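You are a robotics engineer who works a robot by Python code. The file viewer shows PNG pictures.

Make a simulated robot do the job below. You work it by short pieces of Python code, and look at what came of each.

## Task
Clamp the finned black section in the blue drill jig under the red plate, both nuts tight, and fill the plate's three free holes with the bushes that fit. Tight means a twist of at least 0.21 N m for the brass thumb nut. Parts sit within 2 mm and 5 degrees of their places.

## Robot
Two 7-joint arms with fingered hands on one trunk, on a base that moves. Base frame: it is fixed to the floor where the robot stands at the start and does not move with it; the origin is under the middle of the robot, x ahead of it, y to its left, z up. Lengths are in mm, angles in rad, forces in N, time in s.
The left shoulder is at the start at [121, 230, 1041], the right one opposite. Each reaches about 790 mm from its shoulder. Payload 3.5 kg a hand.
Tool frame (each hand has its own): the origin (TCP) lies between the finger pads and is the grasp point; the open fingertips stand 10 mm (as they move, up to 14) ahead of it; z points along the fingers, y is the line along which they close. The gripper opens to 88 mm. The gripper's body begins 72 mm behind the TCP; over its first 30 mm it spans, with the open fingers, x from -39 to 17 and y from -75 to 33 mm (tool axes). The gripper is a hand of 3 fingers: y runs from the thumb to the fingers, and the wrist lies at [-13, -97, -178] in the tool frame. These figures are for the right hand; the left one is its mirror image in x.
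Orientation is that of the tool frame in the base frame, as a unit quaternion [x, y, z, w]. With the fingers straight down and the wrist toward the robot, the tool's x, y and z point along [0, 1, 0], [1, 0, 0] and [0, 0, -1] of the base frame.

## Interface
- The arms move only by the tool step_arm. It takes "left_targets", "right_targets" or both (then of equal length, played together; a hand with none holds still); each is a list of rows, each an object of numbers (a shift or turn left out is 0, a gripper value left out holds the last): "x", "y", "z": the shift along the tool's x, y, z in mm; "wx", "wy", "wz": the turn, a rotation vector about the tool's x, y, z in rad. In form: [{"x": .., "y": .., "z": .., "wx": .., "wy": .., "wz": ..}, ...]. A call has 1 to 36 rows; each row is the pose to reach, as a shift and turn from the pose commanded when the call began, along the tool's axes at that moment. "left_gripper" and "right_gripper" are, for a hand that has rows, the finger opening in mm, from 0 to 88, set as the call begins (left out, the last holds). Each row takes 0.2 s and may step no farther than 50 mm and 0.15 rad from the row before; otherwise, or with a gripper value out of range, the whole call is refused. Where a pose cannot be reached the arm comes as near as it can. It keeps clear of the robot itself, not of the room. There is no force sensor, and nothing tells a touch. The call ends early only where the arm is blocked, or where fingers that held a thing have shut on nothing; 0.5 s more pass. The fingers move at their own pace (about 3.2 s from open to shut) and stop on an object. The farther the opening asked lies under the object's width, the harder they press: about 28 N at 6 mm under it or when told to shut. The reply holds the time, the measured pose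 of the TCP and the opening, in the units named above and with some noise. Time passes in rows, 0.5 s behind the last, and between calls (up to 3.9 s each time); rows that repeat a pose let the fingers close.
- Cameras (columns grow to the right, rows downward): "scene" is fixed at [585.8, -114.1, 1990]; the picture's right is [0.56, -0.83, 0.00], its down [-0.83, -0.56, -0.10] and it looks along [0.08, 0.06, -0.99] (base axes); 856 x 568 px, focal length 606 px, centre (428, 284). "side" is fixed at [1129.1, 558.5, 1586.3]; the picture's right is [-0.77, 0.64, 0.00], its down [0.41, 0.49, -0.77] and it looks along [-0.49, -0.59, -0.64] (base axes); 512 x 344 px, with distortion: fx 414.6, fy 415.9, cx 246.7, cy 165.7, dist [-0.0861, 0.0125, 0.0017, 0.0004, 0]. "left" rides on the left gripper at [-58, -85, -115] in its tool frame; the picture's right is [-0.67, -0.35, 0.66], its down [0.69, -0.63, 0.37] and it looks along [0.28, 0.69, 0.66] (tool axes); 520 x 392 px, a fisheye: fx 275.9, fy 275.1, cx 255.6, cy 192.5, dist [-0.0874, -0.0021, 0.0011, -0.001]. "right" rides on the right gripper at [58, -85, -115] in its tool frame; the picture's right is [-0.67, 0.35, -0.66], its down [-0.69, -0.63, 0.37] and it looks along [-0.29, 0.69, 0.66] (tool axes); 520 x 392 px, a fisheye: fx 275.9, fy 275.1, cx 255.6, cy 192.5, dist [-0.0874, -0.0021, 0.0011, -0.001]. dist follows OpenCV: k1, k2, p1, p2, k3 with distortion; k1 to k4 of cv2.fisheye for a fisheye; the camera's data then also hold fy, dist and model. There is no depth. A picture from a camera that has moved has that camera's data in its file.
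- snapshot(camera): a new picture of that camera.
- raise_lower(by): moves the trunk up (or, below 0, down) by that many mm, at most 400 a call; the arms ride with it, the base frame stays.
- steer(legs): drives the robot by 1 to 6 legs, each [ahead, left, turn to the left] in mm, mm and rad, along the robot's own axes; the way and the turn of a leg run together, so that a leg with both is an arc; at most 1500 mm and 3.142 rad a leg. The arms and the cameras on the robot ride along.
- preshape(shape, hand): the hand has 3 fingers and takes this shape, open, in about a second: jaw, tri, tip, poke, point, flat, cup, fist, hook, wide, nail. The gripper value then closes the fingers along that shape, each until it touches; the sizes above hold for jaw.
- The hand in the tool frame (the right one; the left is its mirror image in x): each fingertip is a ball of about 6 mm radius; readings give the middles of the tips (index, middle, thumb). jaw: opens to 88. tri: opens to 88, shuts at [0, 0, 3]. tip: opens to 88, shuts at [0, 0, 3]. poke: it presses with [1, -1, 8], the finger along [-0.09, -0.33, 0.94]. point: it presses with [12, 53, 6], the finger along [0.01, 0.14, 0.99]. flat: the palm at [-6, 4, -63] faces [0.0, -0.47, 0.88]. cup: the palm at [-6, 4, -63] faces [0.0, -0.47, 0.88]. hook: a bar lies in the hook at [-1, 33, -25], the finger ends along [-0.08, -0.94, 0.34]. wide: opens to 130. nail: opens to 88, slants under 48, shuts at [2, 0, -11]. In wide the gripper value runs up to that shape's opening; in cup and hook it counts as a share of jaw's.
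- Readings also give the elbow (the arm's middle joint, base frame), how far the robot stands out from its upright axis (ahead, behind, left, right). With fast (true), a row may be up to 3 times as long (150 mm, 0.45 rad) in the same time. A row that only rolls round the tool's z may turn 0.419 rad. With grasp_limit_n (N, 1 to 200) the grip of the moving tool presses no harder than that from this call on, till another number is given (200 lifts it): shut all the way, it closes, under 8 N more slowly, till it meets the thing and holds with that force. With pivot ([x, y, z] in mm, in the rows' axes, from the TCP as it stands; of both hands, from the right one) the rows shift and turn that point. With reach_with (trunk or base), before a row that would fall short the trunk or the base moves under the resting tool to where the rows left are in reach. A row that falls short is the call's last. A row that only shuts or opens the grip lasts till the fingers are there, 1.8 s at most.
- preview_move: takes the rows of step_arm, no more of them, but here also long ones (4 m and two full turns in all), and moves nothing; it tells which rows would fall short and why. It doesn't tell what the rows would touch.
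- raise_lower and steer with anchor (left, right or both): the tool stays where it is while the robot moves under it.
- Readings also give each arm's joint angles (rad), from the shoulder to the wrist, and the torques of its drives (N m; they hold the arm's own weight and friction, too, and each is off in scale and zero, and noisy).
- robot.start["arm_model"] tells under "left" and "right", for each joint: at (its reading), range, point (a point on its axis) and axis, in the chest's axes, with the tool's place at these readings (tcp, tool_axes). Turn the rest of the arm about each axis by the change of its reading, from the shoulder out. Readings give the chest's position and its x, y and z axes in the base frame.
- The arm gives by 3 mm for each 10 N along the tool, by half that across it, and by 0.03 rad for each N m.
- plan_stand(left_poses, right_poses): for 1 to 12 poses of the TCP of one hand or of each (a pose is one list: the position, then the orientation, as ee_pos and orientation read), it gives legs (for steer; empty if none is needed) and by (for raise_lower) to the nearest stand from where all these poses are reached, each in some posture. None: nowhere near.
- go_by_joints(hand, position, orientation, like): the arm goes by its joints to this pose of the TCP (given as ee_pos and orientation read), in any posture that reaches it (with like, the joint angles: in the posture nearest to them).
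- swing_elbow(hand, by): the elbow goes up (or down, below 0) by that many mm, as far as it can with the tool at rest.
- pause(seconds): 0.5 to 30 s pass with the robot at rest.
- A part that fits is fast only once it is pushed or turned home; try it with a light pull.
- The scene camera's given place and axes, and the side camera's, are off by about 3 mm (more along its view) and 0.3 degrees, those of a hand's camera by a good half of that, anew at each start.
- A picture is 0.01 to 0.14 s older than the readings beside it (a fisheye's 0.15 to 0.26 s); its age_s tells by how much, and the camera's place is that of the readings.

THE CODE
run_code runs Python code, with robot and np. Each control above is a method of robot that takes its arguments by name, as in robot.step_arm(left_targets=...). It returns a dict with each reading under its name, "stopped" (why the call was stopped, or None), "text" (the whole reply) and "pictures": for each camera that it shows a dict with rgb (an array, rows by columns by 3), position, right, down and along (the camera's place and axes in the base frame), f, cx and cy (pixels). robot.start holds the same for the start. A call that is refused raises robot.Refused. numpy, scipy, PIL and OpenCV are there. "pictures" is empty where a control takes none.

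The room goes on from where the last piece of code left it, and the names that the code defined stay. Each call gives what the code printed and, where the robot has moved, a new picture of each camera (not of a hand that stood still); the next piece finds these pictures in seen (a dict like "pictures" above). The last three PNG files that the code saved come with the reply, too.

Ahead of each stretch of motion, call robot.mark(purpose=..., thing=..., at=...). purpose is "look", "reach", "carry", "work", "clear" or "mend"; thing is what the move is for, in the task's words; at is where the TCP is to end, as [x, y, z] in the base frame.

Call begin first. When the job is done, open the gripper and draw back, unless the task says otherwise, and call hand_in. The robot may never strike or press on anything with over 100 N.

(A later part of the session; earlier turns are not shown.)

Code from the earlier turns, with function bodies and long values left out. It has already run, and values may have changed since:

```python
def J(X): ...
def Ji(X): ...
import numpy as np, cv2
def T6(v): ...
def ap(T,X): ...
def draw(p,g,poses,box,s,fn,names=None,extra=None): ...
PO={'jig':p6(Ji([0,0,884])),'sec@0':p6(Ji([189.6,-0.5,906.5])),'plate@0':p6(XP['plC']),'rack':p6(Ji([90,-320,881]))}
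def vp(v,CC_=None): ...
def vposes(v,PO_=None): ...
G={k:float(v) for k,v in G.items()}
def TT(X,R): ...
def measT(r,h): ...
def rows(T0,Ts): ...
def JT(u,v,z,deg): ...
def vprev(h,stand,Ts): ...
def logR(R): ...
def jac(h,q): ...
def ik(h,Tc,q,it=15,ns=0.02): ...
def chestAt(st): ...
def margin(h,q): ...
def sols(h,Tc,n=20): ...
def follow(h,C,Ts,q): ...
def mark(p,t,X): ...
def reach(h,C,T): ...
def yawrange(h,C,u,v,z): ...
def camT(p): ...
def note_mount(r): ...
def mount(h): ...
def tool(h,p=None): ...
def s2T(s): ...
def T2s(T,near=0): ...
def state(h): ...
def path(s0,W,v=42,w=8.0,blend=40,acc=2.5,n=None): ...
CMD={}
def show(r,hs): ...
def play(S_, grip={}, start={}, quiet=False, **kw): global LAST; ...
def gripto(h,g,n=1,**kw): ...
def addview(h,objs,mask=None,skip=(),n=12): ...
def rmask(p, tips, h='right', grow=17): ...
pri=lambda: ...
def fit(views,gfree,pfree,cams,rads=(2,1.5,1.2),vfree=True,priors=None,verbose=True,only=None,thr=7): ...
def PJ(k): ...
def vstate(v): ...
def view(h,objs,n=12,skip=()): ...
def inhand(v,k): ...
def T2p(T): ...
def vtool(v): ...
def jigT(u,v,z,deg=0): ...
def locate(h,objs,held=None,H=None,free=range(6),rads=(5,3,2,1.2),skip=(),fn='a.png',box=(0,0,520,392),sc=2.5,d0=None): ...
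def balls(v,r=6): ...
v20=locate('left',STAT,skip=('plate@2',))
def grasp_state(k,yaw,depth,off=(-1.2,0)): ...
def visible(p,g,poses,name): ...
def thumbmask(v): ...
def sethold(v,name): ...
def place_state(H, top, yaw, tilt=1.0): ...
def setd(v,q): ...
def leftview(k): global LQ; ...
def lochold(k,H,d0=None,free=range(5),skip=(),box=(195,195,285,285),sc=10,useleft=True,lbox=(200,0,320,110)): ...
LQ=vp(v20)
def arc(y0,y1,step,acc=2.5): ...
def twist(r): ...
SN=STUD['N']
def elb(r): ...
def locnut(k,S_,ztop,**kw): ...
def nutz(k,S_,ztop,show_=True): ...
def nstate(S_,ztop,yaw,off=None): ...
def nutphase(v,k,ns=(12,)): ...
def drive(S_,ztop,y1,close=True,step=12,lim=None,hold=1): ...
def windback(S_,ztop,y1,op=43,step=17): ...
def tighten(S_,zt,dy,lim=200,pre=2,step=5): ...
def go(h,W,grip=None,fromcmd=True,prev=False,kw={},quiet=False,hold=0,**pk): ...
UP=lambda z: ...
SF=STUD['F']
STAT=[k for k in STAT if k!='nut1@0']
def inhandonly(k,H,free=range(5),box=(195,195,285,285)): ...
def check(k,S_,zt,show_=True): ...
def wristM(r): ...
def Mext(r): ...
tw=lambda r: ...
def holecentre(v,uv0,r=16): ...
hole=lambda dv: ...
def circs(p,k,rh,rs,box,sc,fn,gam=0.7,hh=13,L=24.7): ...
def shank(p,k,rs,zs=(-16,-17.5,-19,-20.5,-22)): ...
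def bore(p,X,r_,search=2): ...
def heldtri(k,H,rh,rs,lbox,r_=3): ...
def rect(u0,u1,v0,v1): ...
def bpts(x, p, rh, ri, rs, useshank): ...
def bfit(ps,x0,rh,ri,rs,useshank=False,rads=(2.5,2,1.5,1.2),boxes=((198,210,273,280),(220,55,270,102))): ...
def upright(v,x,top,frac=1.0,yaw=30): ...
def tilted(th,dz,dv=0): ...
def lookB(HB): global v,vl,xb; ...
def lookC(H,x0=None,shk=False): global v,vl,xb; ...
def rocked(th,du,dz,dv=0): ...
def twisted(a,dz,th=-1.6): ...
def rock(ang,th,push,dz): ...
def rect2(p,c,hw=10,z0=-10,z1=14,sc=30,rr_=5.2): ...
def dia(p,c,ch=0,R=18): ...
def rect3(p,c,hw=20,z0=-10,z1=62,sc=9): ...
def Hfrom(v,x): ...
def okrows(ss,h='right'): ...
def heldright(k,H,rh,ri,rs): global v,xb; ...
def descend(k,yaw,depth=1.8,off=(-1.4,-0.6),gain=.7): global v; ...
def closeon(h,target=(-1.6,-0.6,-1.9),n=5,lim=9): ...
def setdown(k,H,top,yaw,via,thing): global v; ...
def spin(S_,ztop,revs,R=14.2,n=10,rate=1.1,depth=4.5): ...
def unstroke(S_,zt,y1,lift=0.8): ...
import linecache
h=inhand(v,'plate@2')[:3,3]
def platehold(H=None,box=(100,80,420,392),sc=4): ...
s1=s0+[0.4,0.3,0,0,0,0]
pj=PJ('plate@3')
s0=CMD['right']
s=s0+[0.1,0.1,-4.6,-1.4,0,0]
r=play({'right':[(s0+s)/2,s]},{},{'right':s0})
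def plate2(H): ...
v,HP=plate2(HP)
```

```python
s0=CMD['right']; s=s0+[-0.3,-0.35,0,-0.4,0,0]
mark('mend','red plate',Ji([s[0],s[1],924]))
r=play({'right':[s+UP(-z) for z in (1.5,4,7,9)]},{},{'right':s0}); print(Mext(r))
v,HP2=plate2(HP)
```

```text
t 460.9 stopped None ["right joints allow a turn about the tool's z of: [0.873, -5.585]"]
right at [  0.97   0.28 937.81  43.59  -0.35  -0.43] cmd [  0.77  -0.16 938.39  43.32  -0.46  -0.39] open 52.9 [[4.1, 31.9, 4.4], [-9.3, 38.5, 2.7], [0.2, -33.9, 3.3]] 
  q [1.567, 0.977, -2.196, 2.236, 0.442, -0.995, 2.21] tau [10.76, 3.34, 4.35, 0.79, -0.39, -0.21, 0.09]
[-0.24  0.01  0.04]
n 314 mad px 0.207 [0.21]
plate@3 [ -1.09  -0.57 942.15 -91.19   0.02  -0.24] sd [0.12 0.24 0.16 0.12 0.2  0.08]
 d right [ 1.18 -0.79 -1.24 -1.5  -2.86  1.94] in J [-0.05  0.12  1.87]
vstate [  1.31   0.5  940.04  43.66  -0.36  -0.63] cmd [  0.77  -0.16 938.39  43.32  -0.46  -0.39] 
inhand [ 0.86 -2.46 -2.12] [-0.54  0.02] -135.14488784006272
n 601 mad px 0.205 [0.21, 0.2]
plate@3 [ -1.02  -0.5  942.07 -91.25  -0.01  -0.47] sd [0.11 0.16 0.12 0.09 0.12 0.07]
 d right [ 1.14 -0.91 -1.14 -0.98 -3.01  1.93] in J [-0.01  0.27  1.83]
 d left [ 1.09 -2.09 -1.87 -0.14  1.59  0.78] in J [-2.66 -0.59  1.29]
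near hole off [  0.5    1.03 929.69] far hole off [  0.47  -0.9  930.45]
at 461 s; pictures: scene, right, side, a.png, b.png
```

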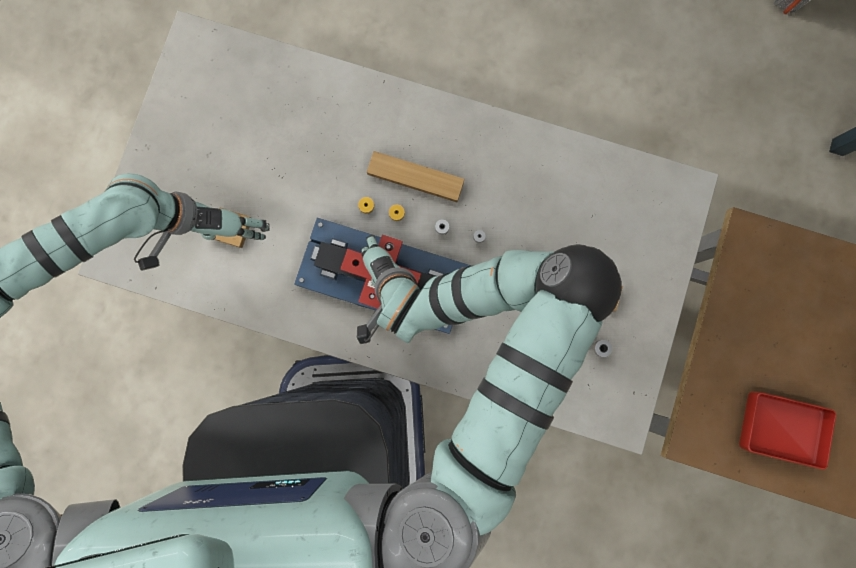

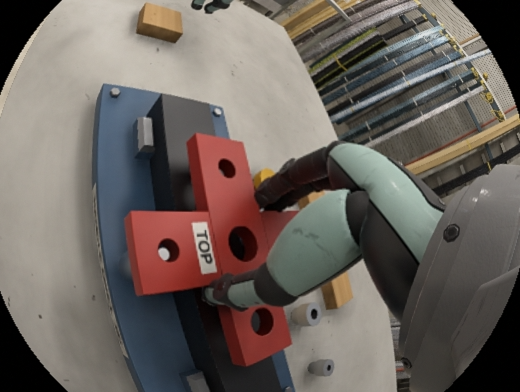

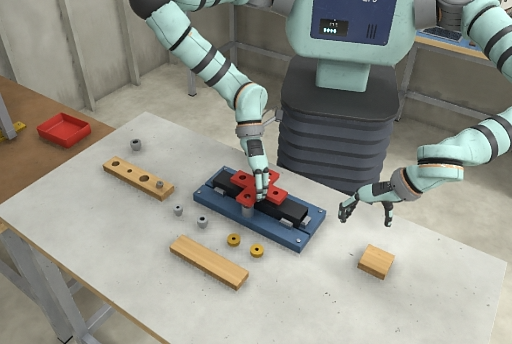

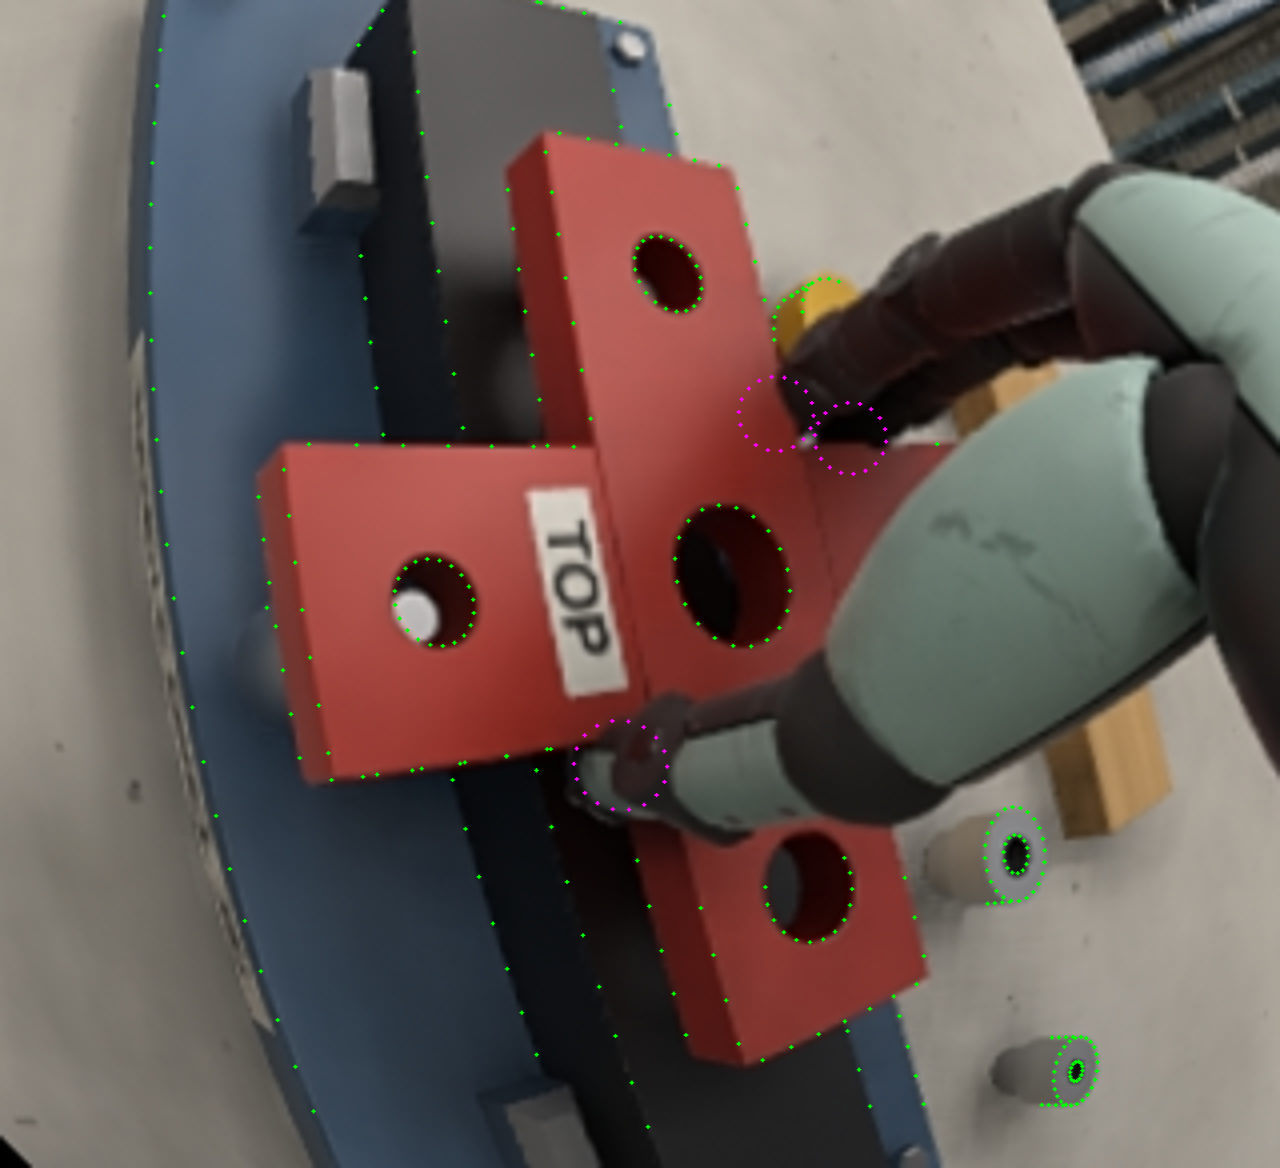

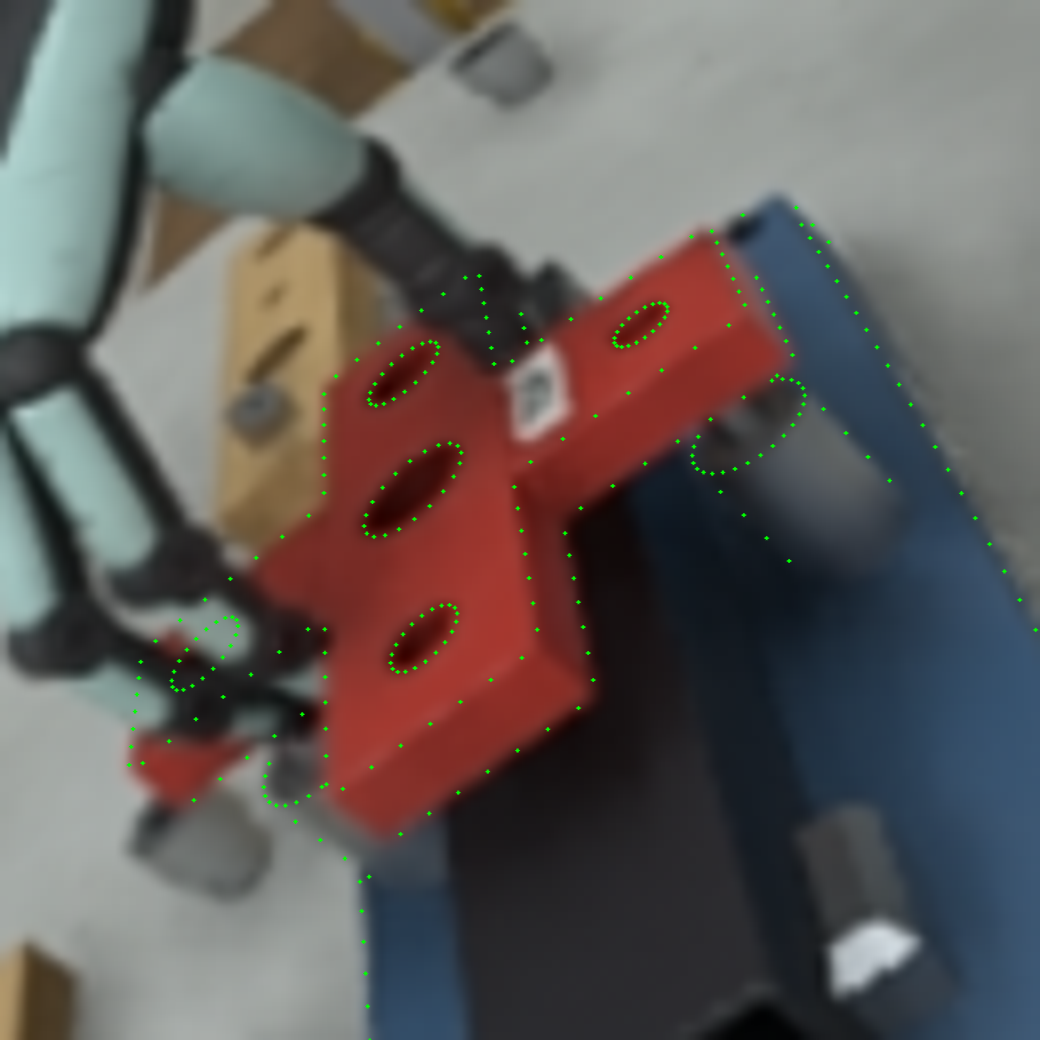

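```python
s0=CMD['right']; s=s0+[-0.45,0,0,1.0,0.1,0.2]; HP=HP2
r=play({'right':[s+UP(-z) for z in (2,5,8,10.5,12.5,14.2,15.2)]},{},{'right':s0}); print(Mext(r))
v,HP2=plate2(HP)
```

```text
t 462.6 stopped None ["right joints allow a turn about the tool's z of: [0.873, -5.411]"]
right at [  0.51  -0.55 924.84  44.42  -0.27  -0.21] cmd [  0.32  -0.16 923.19  44.32  -0.36  -0.19] open 53.0 [[4.1, 31.9, 4.4], [-9.3, 38.5, 2.7], [0.6, -34.0, 2.5]] 
  q [1.536, 0.955, -2.203, 2.199, 0.398, -0.972, 2.217] tau [8.78, 3.22, 2.86, 0.85, -0.04, 0.08, 0.05]
[ 0.31  0.01 -0.01]
n 306 mad px 0.196 [0.2]
plate@3 [ -1.82  -0.53 927.25 -90.02   0.04   0.22] sd [0.12 0.24 0.15 0.12 0.2  0.08]
 d right [-0.66 -1.44  0.12  1.08 -2.29  1.16] in J [-0.44  1.53  0.01]
vstate [  0.34   0.73 925.05  44.38  -0.36  -0.34] cmd [  0.32  -0.16 923.19  44.32  -0.36  -0.19] 
inhand [ 0.59 -2.43 -2.2 ] [-0.68  0.12] -135.5986586762389
n 546 mad px 0.199 [0.19, 0.21]
plate@3 [ -1.75  -0.56 927.27 -90.06  -0.01  -0.  ] sd [0.1  0.16 0.12 0.09 0.14 0.07]
 d right [-0.54 -1.44  0.12  1.28 -1.89  1.13] in J [-0.35  1.5   0.08]
 d left [ 1.42 -1.83 -1.24 -2.31  2.04  1.03] in J [-2.47 -0.69  0.56]
near hole off [ -0.34   0.01 915.27] far hole off [ -0.34  -0.01 915.27]
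at 463 s; pictures: scene, right, side, a.png, b.png
```

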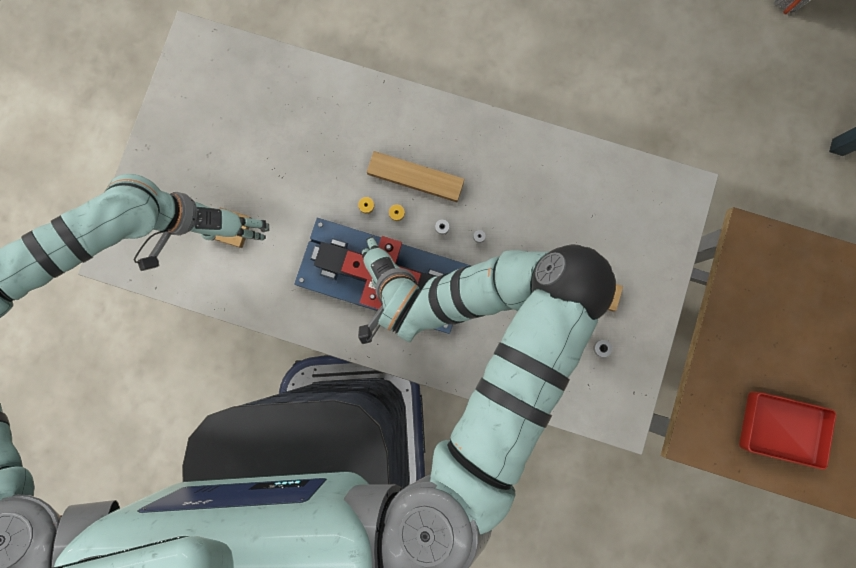

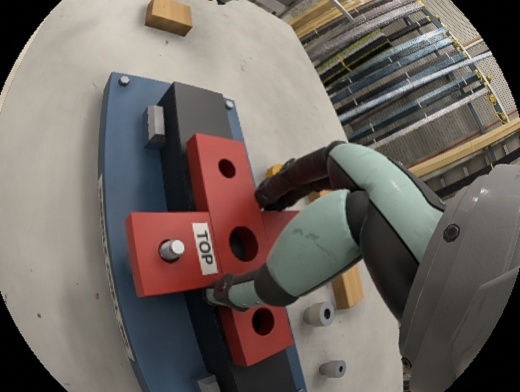

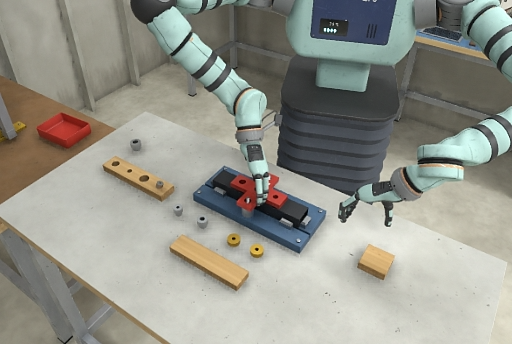

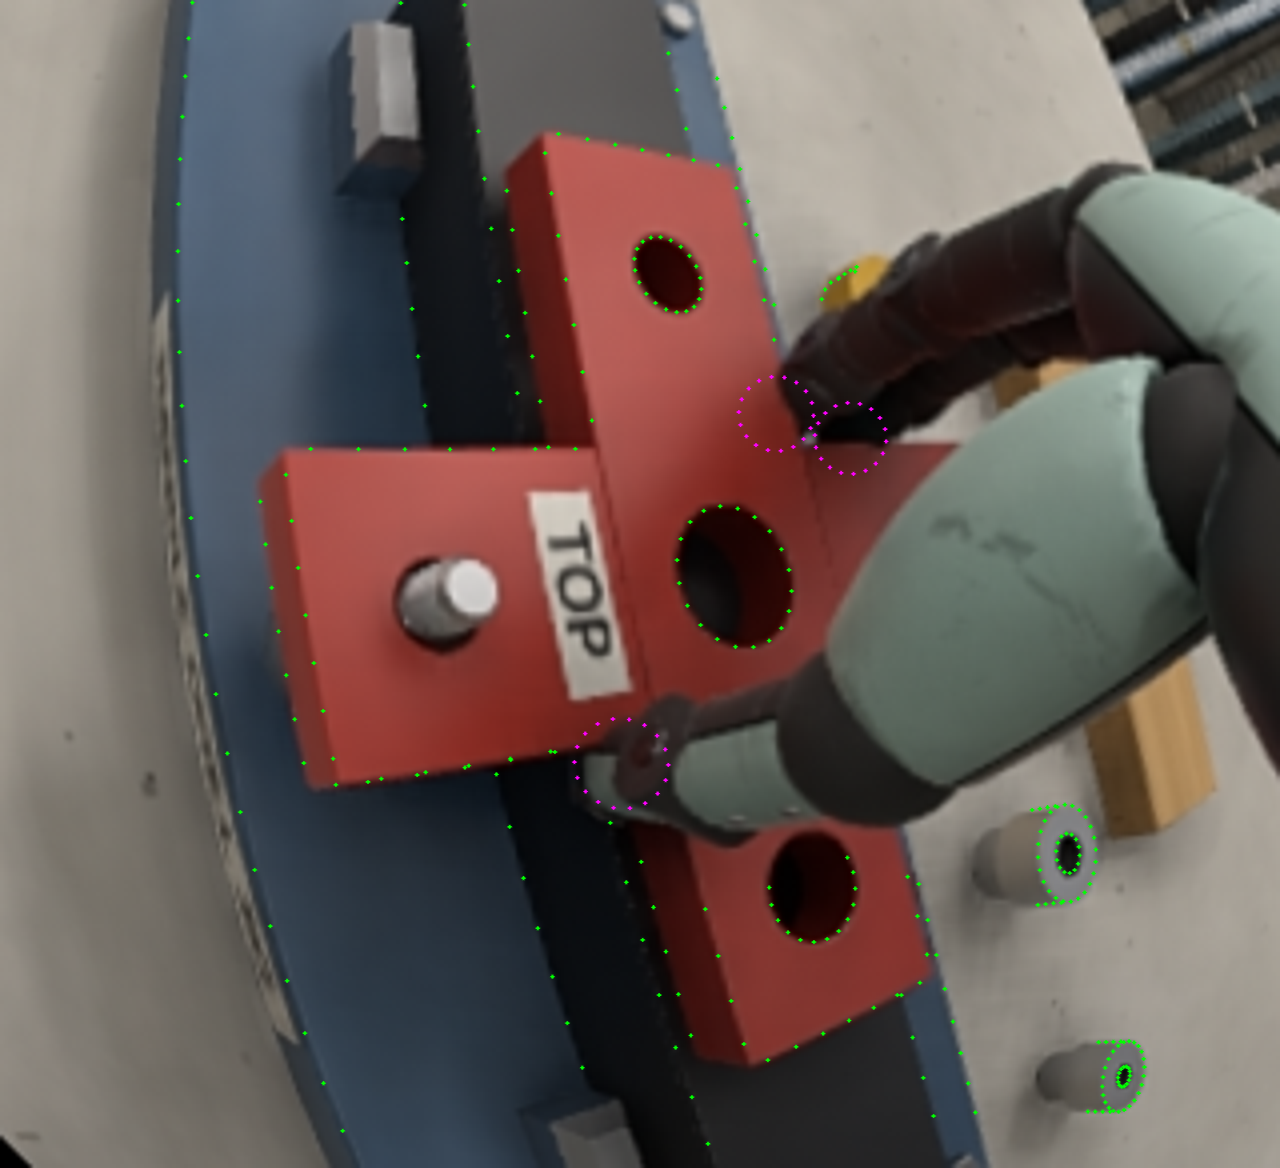

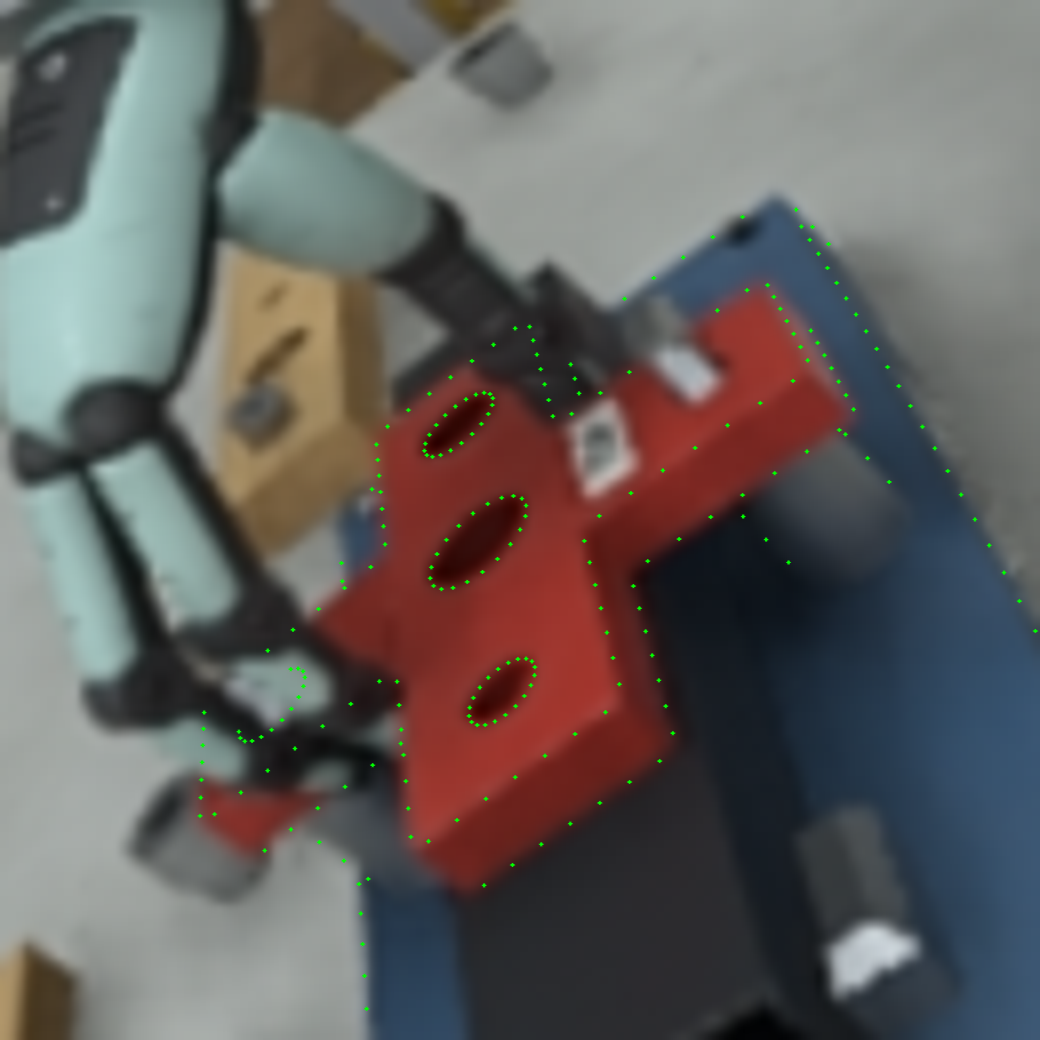

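```python
PO['plate@2']=T2p(jigT(-0.1,0,42.25,-90)); STAT.append('plate@2')
s0=CMD['right']; mark('clear','red plate',Ji([0,0,962]))
r=play({'right':[s0+UP(z) for z in (1,1.6,1.6,2.5,8,22,38)]},{'right':74},{'right':s0})
v=locate('right',STAT,fn=None); keep=PO['plate@2'].copy(); fit([v],[],{'plate@2':range(6)},[],rads=(2,1.5,1.2)); PO['plate@2']=keep
s0=CMD['right']; g=grasp_state('nut2@3',125,2.6,(-1.6,-0.6))
ss=list(path(s0,[[g[0]-4,g[1]-2,965,118],g+UP(17)],blend=25)); ss.append(ss[-1]); print(np.round(ss))
if okrows(ss):
    mark('reach','brass thumb nut',Ji(g[:3]))
    r=play({'right':ss},{'right':43},{'right':s0})
    v=locate('right',STAT,fn=None); fit([v],[],{'nut2@3':[0,1],'nut1@3':[0,1]},[],rads=(3,2,1.5,1.2)); print(inhand(v,'nut2@3')[:3,3])
    h=descend('nut2@3',125,2.6,(-1.6,-0.6)); draw(vp(v),G,vposes(v),(100,130,330,350),5,'a.png',extra=balls(v))
```

```text
t 464.6 stopped None ["right joints allow a turn about the tool's z of: [0.873, -5.585]"]
right at [  0.89  -2.08 959.66  44.4   -0.47  -0.14] cmd [  0.32  -0.16 961.19  44.32  -0.36  -0.19] open 74.2 [[5.5, 42.9, 3.8], [-8.4, 43.5, 2.7], [0.5, -43.8, 1.1]] 
  q [1.642, 1.007, -2.222, 2.274, 0.471, -0.956, 2.185] tau [10.54, 2.97, 3.58, 0.71, -0.18, -0.1, 0.04]
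n 339 mad px 0.199 [0.2]
 d right [ 0.2  -1.5  -0.7   0.12 -0.31 -1.79] in J [-0.39  1.16  1.13]
vstate [  0.5   -0.93 960.79  44.33  -0.41  -0.13] cmd [  0.32  -0.16 961.19  44.32  -0.36  -0.19]
n 338 mad px 0.191 [0.19]
plate@2 [ -2.    -0.36 927.69 -89.93   0.03   0.26] sd [0.13 0.26 0.21 0.15 0.19 0.08]
 d right [-0.23 -1.81 -0.96  0.4  -1.26 -0.97] in J [-0.88  1.48  1.13]
[[  5.   3. 961.  47.  -0.  -0.]
 [ 14.   8. 962.  53.  -0.  -0.]
 [ 25.  15. 962.  61.  -0.  -0.]
 [ 36.  22. 962.  68.  -0.  -0.]
 [ 47.  29. 963.  76.  -0.  -0.]
 [ 59.  36. 963.  84.  -0.  -0.]
 [ 70.  43. 964.  91.  -0.  -0.]
 [ 81.  50. 964.  99.  -0.  -0.]
 [ 92.  57. 964. 106.  -0.  -0.]
 [103.  64. 965. 114.  -0.  -0.]
 [111.  68. 939. 120.   0.   0.]
 [113.  69. 908. 123.   0.   0.]
 [114.  70. 892. 125.   0.   0.]
 [114.  70. 892. 125.   0.   0.]]
every row is in reach
t 467.9 stopped None ["right joints allow a turn about the tool's z of: [3.491, -0.524]"]
right at [111.24  71.48 892.34 124.89  -0.07   0.24] cmd [113.55  69.77 891.9  125.     0.     0.  ] open 42.5 [[4.6, 26.0, 4.1], [-9.5, 26.9, 3.0], [0.4, -28.1, 2.1]] 
  q [1.447, 0.56, -2.147, 0.962, -0.394, 1.012, 0.932] tau [14.64, 5.21, 3.09, -2.5, 0.19, 0.25, 0.03]
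n 262 mad px 0.269 [0.27]
 d right [ 0.23  0.06  0.58 -0.56  0.59 -3.54] in J [ 0.04  0.57 -0.25]
vstate [111.11  71.94 891.99 124.79  -0.12   0.42] cmd [113.55  69.77 891.9  125.     0.     0.  ]
n 262 mad px 0.19 [0.19]
nut2@3 [115.83  71.27 877.5   -0.02   0.     0.  ] sd [0.12 0.16]
nut1@3 [119.55  12.18 877.5   -0.02   0.     0.  ] sd [0.12 0.12]
 d right [ 0.48 -0.42 -0.08  3.03 -1.08  0.96] in J [-0.2   0.32  0.52]
[-3.23 -2.88 15.35]
t 468.7 stopped None ["right joints allow a turn about the tool's z of: [3.491, -0.349]"]
right at [114.4   69.33 875.09 124.91   0.02   0.13] cmd [115.38  69.1  874.07 125.     0.     0.  ] open 42.5 [[4.6, 26.0, 4.1], [-9.5, 26.9, 3.0], [0.4, -28.1, 2.1]] 
  q [1.395, 0.522, -2.14, 0.874, -0.401, 1.045, 0.897] tau [14.88, 5.34, 2.87, -2.2, 0.24, 0.23, 0.08]
n 250 mad px 0.192 [0.19]
 d right [ 2.38 -1.13 -1.28  3.66  0.83 -1.59] in J [0.01 0.8  2.82]
vstate [114.87  69.87 877.67 124.73  -0.11   0.06] cmd [115.38  69.1  874.07 125.     0.     0.  ]
in hand [-1.59  0.6   0.17]
at 469 s; pictures: scene, right, side, a.png
```

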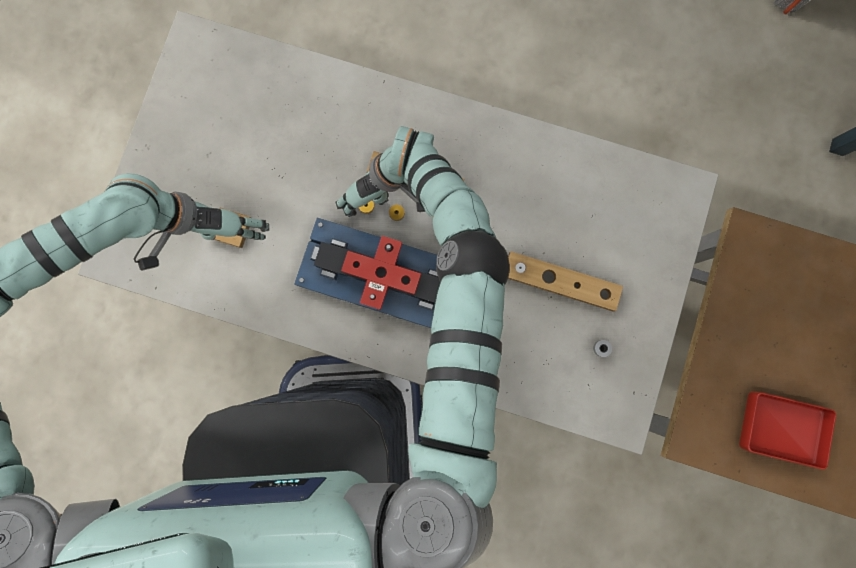

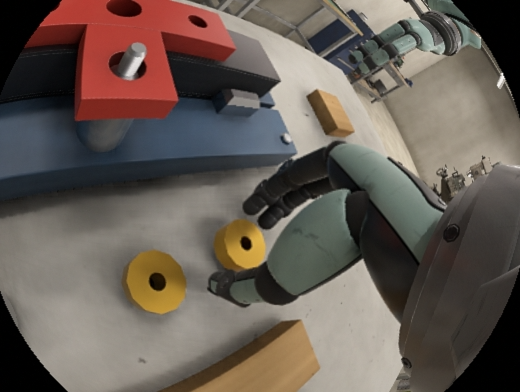

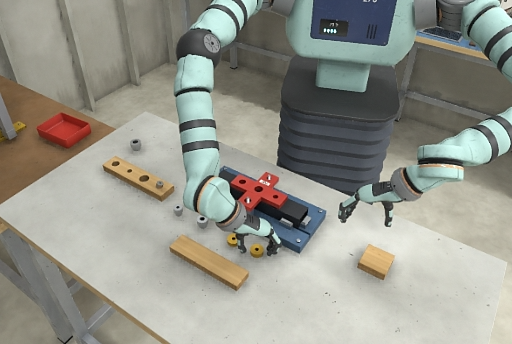

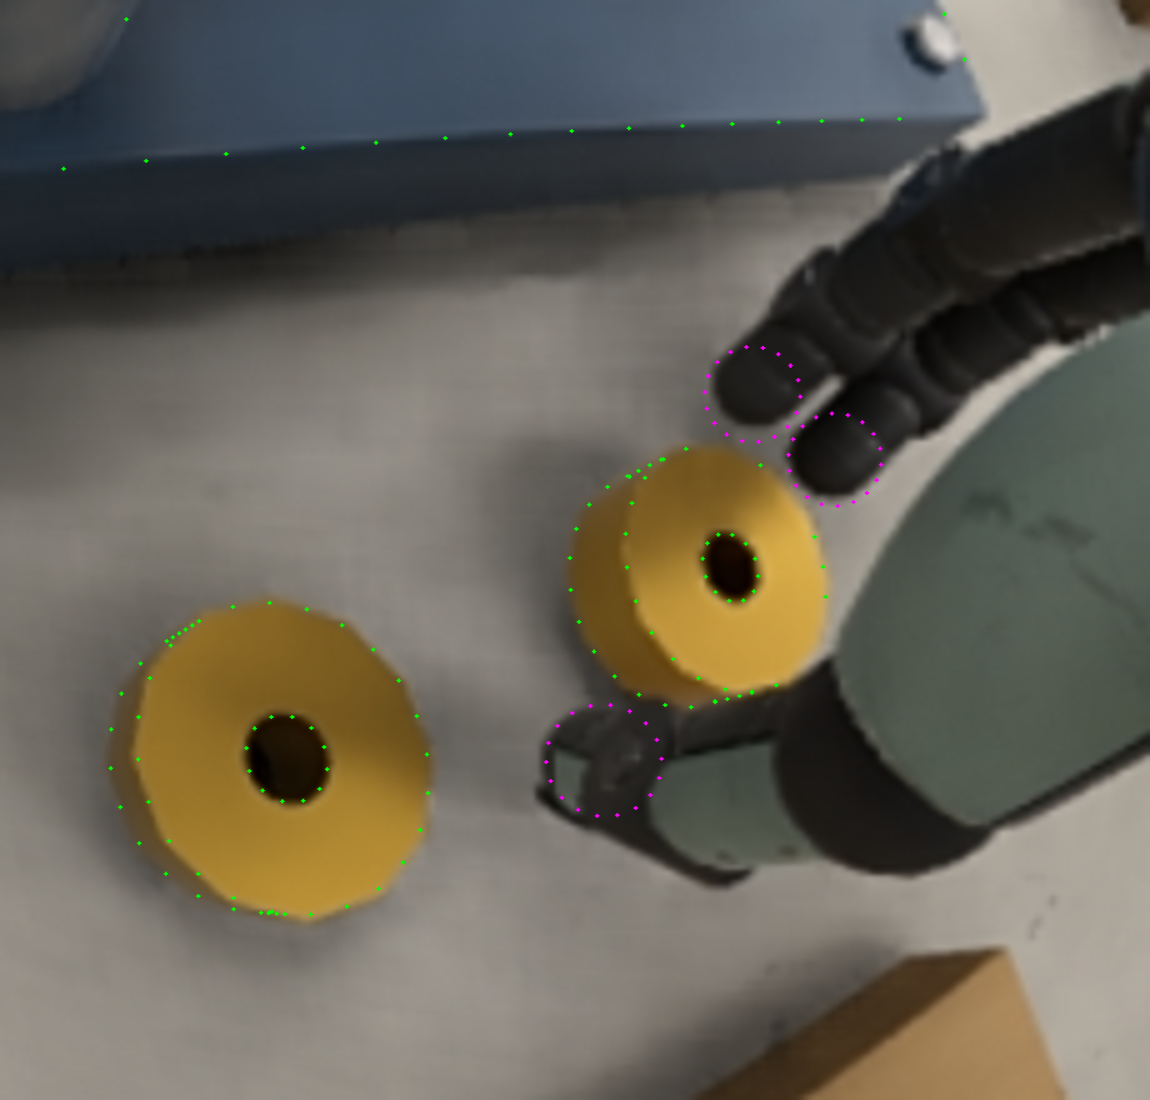

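```python
r=closeon([h[0],h[1],-1.6],(-1.6,-0.6,-2.2),n=5,lim=12); STAT.remove('nut2@3')
H0=TT([-1.7,-.7,-2.3],np.diag([1,-1,-1.]))
Hn2=inhandonly('nut2@1',H0)
v=locate('right',STAT,fn=None); print(inhand(v,'nut2@3')[:3,3])
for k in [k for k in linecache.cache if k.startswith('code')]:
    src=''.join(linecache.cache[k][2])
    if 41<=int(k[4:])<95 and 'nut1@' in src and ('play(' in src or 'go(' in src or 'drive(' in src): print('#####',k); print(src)
```

```text
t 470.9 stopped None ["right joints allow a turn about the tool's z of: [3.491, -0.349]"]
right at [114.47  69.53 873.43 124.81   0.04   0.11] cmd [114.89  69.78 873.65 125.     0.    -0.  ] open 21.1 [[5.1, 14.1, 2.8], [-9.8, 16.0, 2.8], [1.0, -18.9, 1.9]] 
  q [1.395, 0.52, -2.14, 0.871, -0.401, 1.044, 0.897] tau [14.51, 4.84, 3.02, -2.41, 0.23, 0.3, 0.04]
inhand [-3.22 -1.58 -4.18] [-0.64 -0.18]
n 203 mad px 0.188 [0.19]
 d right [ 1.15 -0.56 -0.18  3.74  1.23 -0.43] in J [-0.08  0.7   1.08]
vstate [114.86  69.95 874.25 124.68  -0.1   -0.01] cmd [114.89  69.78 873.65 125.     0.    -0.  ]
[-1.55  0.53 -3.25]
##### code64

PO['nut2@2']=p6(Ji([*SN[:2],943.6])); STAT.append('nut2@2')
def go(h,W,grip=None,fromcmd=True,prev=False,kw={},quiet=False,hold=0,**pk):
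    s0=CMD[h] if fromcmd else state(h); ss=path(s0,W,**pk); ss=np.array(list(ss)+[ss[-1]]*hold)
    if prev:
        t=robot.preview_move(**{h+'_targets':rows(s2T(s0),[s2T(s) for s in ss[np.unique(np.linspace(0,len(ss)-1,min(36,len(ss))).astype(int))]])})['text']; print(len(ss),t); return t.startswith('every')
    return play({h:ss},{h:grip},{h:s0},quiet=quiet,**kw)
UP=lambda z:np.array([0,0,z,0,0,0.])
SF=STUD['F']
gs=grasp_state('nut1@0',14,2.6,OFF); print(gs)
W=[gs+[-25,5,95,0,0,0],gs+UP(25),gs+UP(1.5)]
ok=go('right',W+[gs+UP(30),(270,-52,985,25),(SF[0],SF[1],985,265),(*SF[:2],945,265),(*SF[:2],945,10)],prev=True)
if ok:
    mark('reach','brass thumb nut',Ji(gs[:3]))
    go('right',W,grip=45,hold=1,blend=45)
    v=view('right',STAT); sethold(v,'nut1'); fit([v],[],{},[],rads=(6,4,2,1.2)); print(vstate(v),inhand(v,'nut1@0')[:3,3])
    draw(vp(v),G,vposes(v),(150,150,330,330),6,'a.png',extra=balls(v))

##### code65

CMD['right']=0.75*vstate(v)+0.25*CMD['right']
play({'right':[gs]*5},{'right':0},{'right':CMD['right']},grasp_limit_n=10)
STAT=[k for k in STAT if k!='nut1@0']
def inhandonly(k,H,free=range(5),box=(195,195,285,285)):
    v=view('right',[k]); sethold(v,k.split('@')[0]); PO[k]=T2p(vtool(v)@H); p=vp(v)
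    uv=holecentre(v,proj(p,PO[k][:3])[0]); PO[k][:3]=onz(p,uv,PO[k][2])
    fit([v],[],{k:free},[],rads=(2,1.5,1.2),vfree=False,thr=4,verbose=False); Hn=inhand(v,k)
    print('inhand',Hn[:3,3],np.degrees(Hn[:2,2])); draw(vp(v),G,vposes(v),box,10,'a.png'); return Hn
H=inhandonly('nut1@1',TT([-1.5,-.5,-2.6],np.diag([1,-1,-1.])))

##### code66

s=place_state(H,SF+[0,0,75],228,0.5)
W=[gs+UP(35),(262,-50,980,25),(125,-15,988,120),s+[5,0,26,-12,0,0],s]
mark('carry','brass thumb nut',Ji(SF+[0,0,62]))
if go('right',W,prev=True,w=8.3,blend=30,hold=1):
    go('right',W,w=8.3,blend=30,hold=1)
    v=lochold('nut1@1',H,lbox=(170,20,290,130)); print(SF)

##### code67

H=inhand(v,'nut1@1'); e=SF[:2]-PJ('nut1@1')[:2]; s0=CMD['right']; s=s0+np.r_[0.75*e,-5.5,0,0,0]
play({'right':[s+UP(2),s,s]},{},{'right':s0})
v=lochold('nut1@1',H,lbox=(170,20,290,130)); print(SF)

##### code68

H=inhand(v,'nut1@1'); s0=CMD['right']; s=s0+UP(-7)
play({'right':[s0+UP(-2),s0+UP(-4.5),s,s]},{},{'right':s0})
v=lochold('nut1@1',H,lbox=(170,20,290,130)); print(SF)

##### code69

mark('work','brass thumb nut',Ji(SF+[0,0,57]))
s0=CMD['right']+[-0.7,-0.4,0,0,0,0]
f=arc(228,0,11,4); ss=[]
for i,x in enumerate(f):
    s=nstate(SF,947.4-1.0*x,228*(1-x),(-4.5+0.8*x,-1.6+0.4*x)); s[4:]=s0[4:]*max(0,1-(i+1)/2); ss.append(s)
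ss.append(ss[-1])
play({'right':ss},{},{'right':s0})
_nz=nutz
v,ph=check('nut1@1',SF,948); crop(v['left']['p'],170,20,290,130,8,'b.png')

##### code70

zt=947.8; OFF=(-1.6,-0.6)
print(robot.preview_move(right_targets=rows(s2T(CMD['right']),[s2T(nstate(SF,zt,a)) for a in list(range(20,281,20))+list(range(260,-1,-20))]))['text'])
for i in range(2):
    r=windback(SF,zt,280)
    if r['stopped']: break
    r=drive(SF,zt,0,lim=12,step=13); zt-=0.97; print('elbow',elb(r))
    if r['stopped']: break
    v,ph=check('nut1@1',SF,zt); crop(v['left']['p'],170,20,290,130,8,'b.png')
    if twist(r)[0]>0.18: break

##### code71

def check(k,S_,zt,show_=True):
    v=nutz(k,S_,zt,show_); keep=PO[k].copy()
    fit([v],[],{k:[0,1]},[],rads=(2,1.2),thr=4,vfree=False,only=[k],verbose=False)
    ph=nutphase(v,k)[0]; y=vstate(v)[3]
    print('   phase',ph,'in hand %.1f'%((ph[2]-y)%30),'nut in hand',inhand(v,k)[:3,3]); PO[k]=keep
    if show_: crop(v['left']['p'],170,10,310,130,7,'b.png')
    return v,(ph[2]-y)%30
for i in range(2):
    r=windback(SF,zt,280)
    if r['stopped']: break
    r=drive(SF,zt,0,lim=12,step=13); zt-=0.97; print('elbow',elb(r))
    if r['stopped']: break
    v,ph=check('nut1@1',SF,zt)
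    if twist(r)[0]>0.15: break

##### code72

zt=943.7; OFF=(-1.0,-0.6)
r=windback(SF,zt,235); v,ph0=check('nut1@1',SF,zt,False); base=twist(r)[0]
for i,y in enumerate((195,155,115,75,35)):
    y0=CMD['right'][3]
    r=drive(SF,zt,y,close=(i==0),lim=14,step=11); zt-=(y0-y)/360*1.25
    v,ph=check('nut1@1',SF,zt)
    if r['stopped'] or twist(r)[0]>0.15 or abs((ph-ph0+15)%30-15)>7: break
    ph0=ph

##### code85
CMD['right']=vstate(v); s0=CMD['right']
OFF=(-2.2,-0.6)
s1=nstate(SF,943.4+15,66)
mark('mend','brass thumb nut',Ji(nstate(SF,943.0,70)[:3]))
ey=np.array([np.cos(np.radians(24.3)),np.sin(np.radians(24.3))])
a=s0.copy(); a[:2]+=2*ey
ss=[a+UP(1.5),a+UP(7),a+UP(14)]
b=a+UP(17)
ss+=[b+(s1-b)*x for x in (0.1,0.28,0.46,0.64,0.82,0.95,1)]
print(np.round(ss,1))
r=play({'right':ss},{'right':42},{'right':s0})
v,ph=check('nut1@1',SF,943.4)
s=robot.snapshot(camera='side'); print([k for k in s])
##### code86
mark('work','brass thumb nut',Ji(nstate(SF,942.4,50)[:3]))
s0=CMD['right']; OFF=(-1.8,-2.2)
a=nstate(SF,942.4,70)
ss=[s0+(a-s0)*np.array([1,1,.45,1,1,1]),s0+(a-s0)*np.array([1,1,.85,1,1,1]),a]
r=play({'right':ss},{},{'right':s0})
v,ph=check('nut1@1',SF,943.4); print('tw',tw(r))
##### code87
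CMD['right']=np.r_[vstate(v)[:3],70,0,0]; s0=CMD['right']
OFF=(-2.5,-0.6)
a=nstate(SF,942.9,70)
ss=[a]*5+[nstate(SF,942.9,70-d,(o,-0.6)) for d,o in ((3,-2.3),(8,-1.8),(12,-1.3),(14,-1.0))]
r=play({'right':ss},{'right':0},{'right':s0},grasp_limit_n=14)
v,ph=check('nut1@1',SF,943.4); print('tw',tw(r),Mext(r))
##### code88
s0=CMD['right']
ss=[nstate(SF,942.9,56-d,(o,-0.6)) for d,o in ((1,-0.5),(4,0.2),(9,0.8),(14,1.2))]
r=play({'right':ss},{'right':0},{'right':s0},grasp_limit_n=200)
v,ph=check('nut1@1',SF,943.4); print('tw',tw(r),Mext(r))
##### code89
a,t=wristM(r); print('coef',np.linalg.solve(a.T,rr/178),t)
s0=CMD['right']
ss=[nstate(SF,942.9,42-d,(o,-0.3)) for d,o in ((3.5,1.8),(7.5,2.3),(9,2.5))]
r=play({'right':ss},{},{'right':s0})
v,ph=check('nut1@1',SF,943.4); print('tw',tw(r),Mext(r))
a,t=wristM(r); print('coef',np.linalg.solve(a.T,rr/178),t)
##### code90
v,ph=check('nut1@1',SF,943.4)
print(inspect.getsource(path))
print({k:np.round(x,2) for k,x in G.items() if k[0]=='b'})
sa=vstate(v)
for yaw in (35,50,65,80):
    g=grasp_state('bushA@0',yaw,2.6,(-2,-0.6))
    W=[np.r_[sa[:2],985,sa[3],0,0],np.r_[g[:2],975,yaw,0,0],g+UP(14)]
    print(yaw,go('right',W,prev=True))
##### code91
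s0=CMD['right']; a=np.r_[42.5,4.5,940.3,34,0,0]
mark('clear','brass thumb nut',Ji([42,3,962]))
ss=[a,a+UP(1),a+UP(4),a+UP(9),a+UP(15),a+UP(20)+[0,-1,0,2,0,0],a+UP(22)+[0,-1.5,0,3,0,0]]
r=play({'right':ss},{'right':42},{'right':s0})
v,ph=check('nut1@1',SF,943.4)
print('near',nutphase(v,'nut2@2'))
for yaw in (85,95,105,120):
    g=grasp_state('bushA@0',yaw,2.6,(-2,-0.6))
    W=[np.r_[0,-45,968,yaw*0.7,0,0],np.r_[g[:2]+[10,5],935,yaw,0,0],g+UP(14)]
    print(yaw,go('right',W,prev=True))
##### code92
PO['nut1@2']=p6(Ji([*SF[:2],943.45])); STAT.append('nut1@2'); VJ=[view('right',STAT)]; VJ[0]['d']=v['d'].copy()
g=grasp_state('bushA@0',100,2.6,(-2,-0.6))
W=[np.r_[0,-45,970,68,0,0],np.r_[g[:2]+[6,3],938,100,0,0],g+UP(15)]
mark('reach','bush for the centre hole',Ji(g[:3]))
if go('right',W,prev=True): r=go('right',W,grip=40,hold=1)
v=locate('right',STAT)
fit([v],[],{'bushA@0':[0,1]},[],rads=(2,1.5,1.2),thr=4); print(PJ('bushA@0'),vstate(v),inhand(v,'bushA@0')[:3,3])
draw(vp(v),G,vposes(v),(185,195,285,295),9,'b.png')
at 471 s; pictures: scene, right, side, a.png
```

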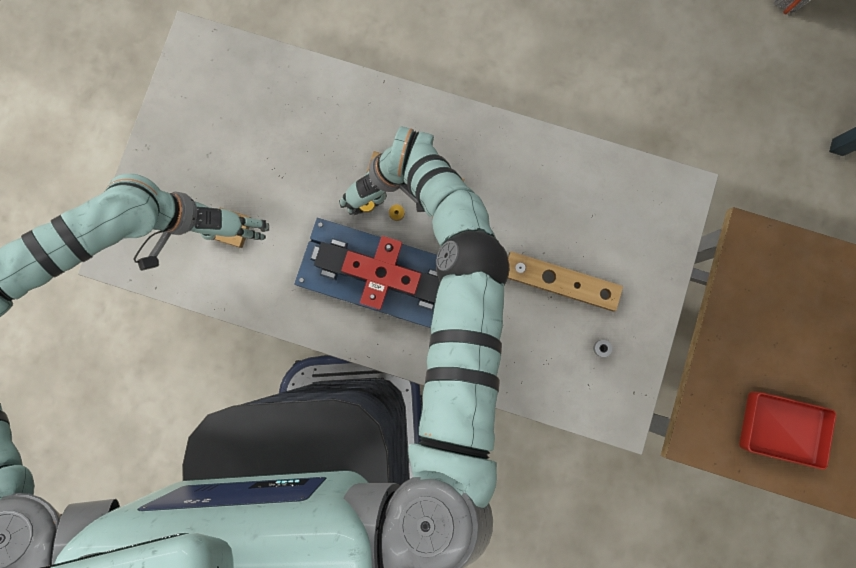

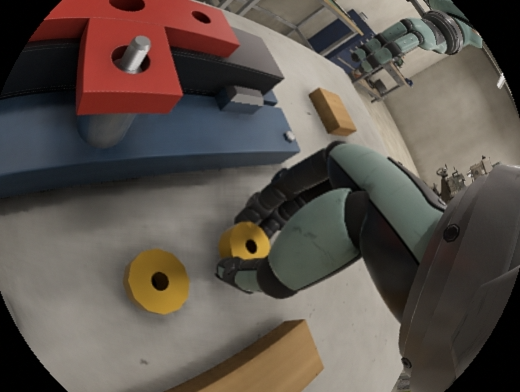

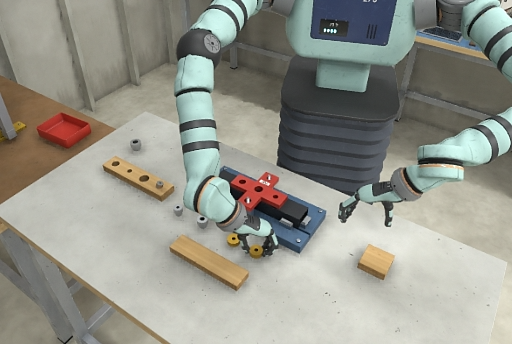

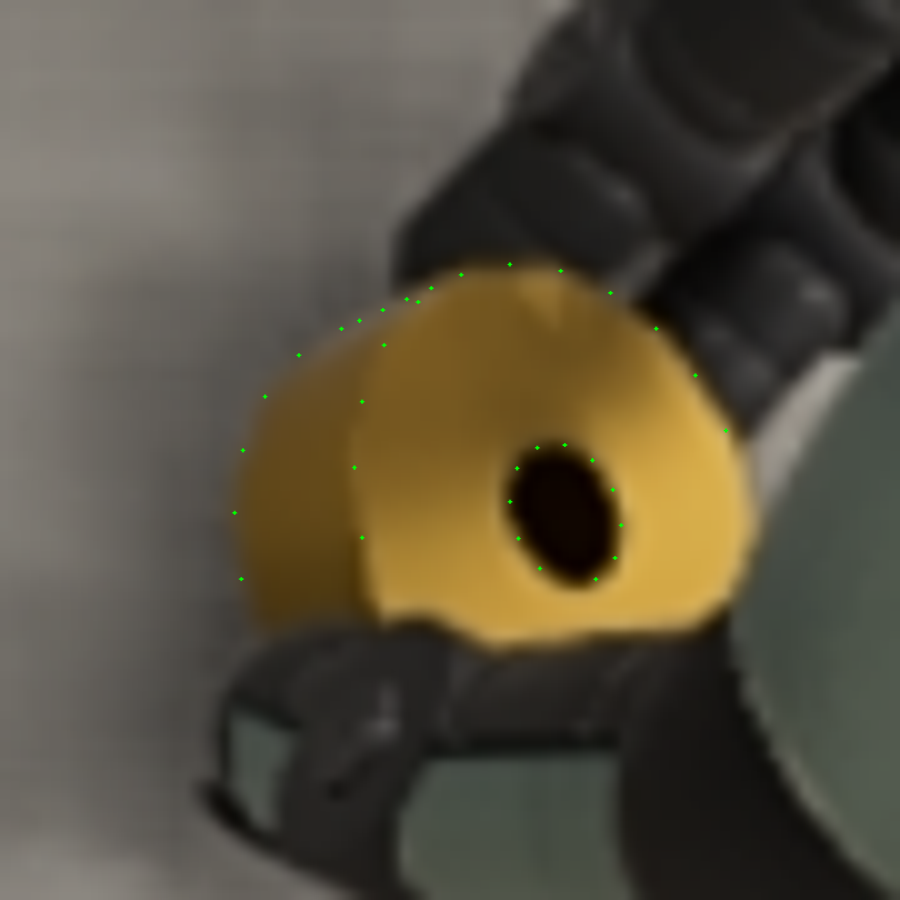

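```python
Hn2=TT([-3.65,-.9,-3.3],np.diag([1,-1,-1.])); s0=CMD['right']
s=place_state(Hn2,[*SN[:2],957.0],205,0)
ss=list(path(s0,[s0+UP(10),[104,62,968,135],s+[8,3,18,-4,0,0],s],blend=28)); ss.append(ss[-1]); print(np.round(ss))
if okrows(ss):
    mark('carry','brass thumb nut',Ji([*SN[:2],945.5]))
    r=play({'right':ss},{},{'right':s0})
    v=lochold('nut2@1',Hn2,free=[0,1,3,4]); print(SN,PJ('nut2@1'))
```

```text
[[114.  69. 890. 126.   0.   0.]
 [110.  66. 921. 129.   0.   0.]
 [103.  62. 959. 135.   0.   0.]
 [ 88.  55. 968. 143.   0.   0.]
 [ 71.  47. 969. 150.   0.   0.]
 [ 55.  40. 969. 158.   0.   0.]
 [ 38.  33. 970. 165.   0.   0.]
 [ 22.  26. 970. 173.   0.   0.]
 [  5.  18. 971. 181.   0.   0.]
 [-11.  11. 971. 188.   0.   0.]
 [-28.   4. 971. 196.   0.   0.]
 [-41.  -2. 966. 202.   0.   0.]
 [-47.  -4. 954. 205.   0.  -0.]
 [-47.  -4. 954. 205.   0.  -0.]]
every row is in reach
t 474.5 stopped None ["right joints allow a turn about the tool's z of: [3.491, -2.094]"]
right at [-47.03  -4.19 952.94 205.19   0.21   0.41] cmd [-46.68  -4.22 953.7  205.     0.    -0.  ] open 20.9 [[5.1, 14.1, 2.8], [-9.8, 16.0, 2.8], [1.0, -18.9, 1.9]] 
  q [1.778, 0.578, -2.272, 1.677, -0.958, 1.239, 0.307] tau [12.52, 4.59, 3.26, -1.29, 0.15, 0.38, 0.06]
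n 591 mad px 0.218 [0.23, 0.21]
nut2@1 [-49.03  -0.16 956.44 -64.8    1.58   0.41] sd [0.1  0.1  0.58 0.59]
 d right [ 1.1   0.32  0.98 -2.67 -0.79 -1.96] in J [-1.3   0.75 -0.04]
 d left [ 1.38 -0.95 -0.71 -3.89  2.57  0.64] in J [-1.8  -0.26 -0.09]
vstate [-48.54  -3.78 953.05 205.2    0.04   0.52] cmd [-46.68  -4.22 953.7  205.     0.    -0.  ] inhand [-3.5  -1.08 -3.39] [1.35 0.75]
[-47.41  -0.53 885.17] [-49.03  -0.16 956.44 -64.8    1.58   0.41]
at 475 s; pictures: scene, right, side, a.png, b.png
```

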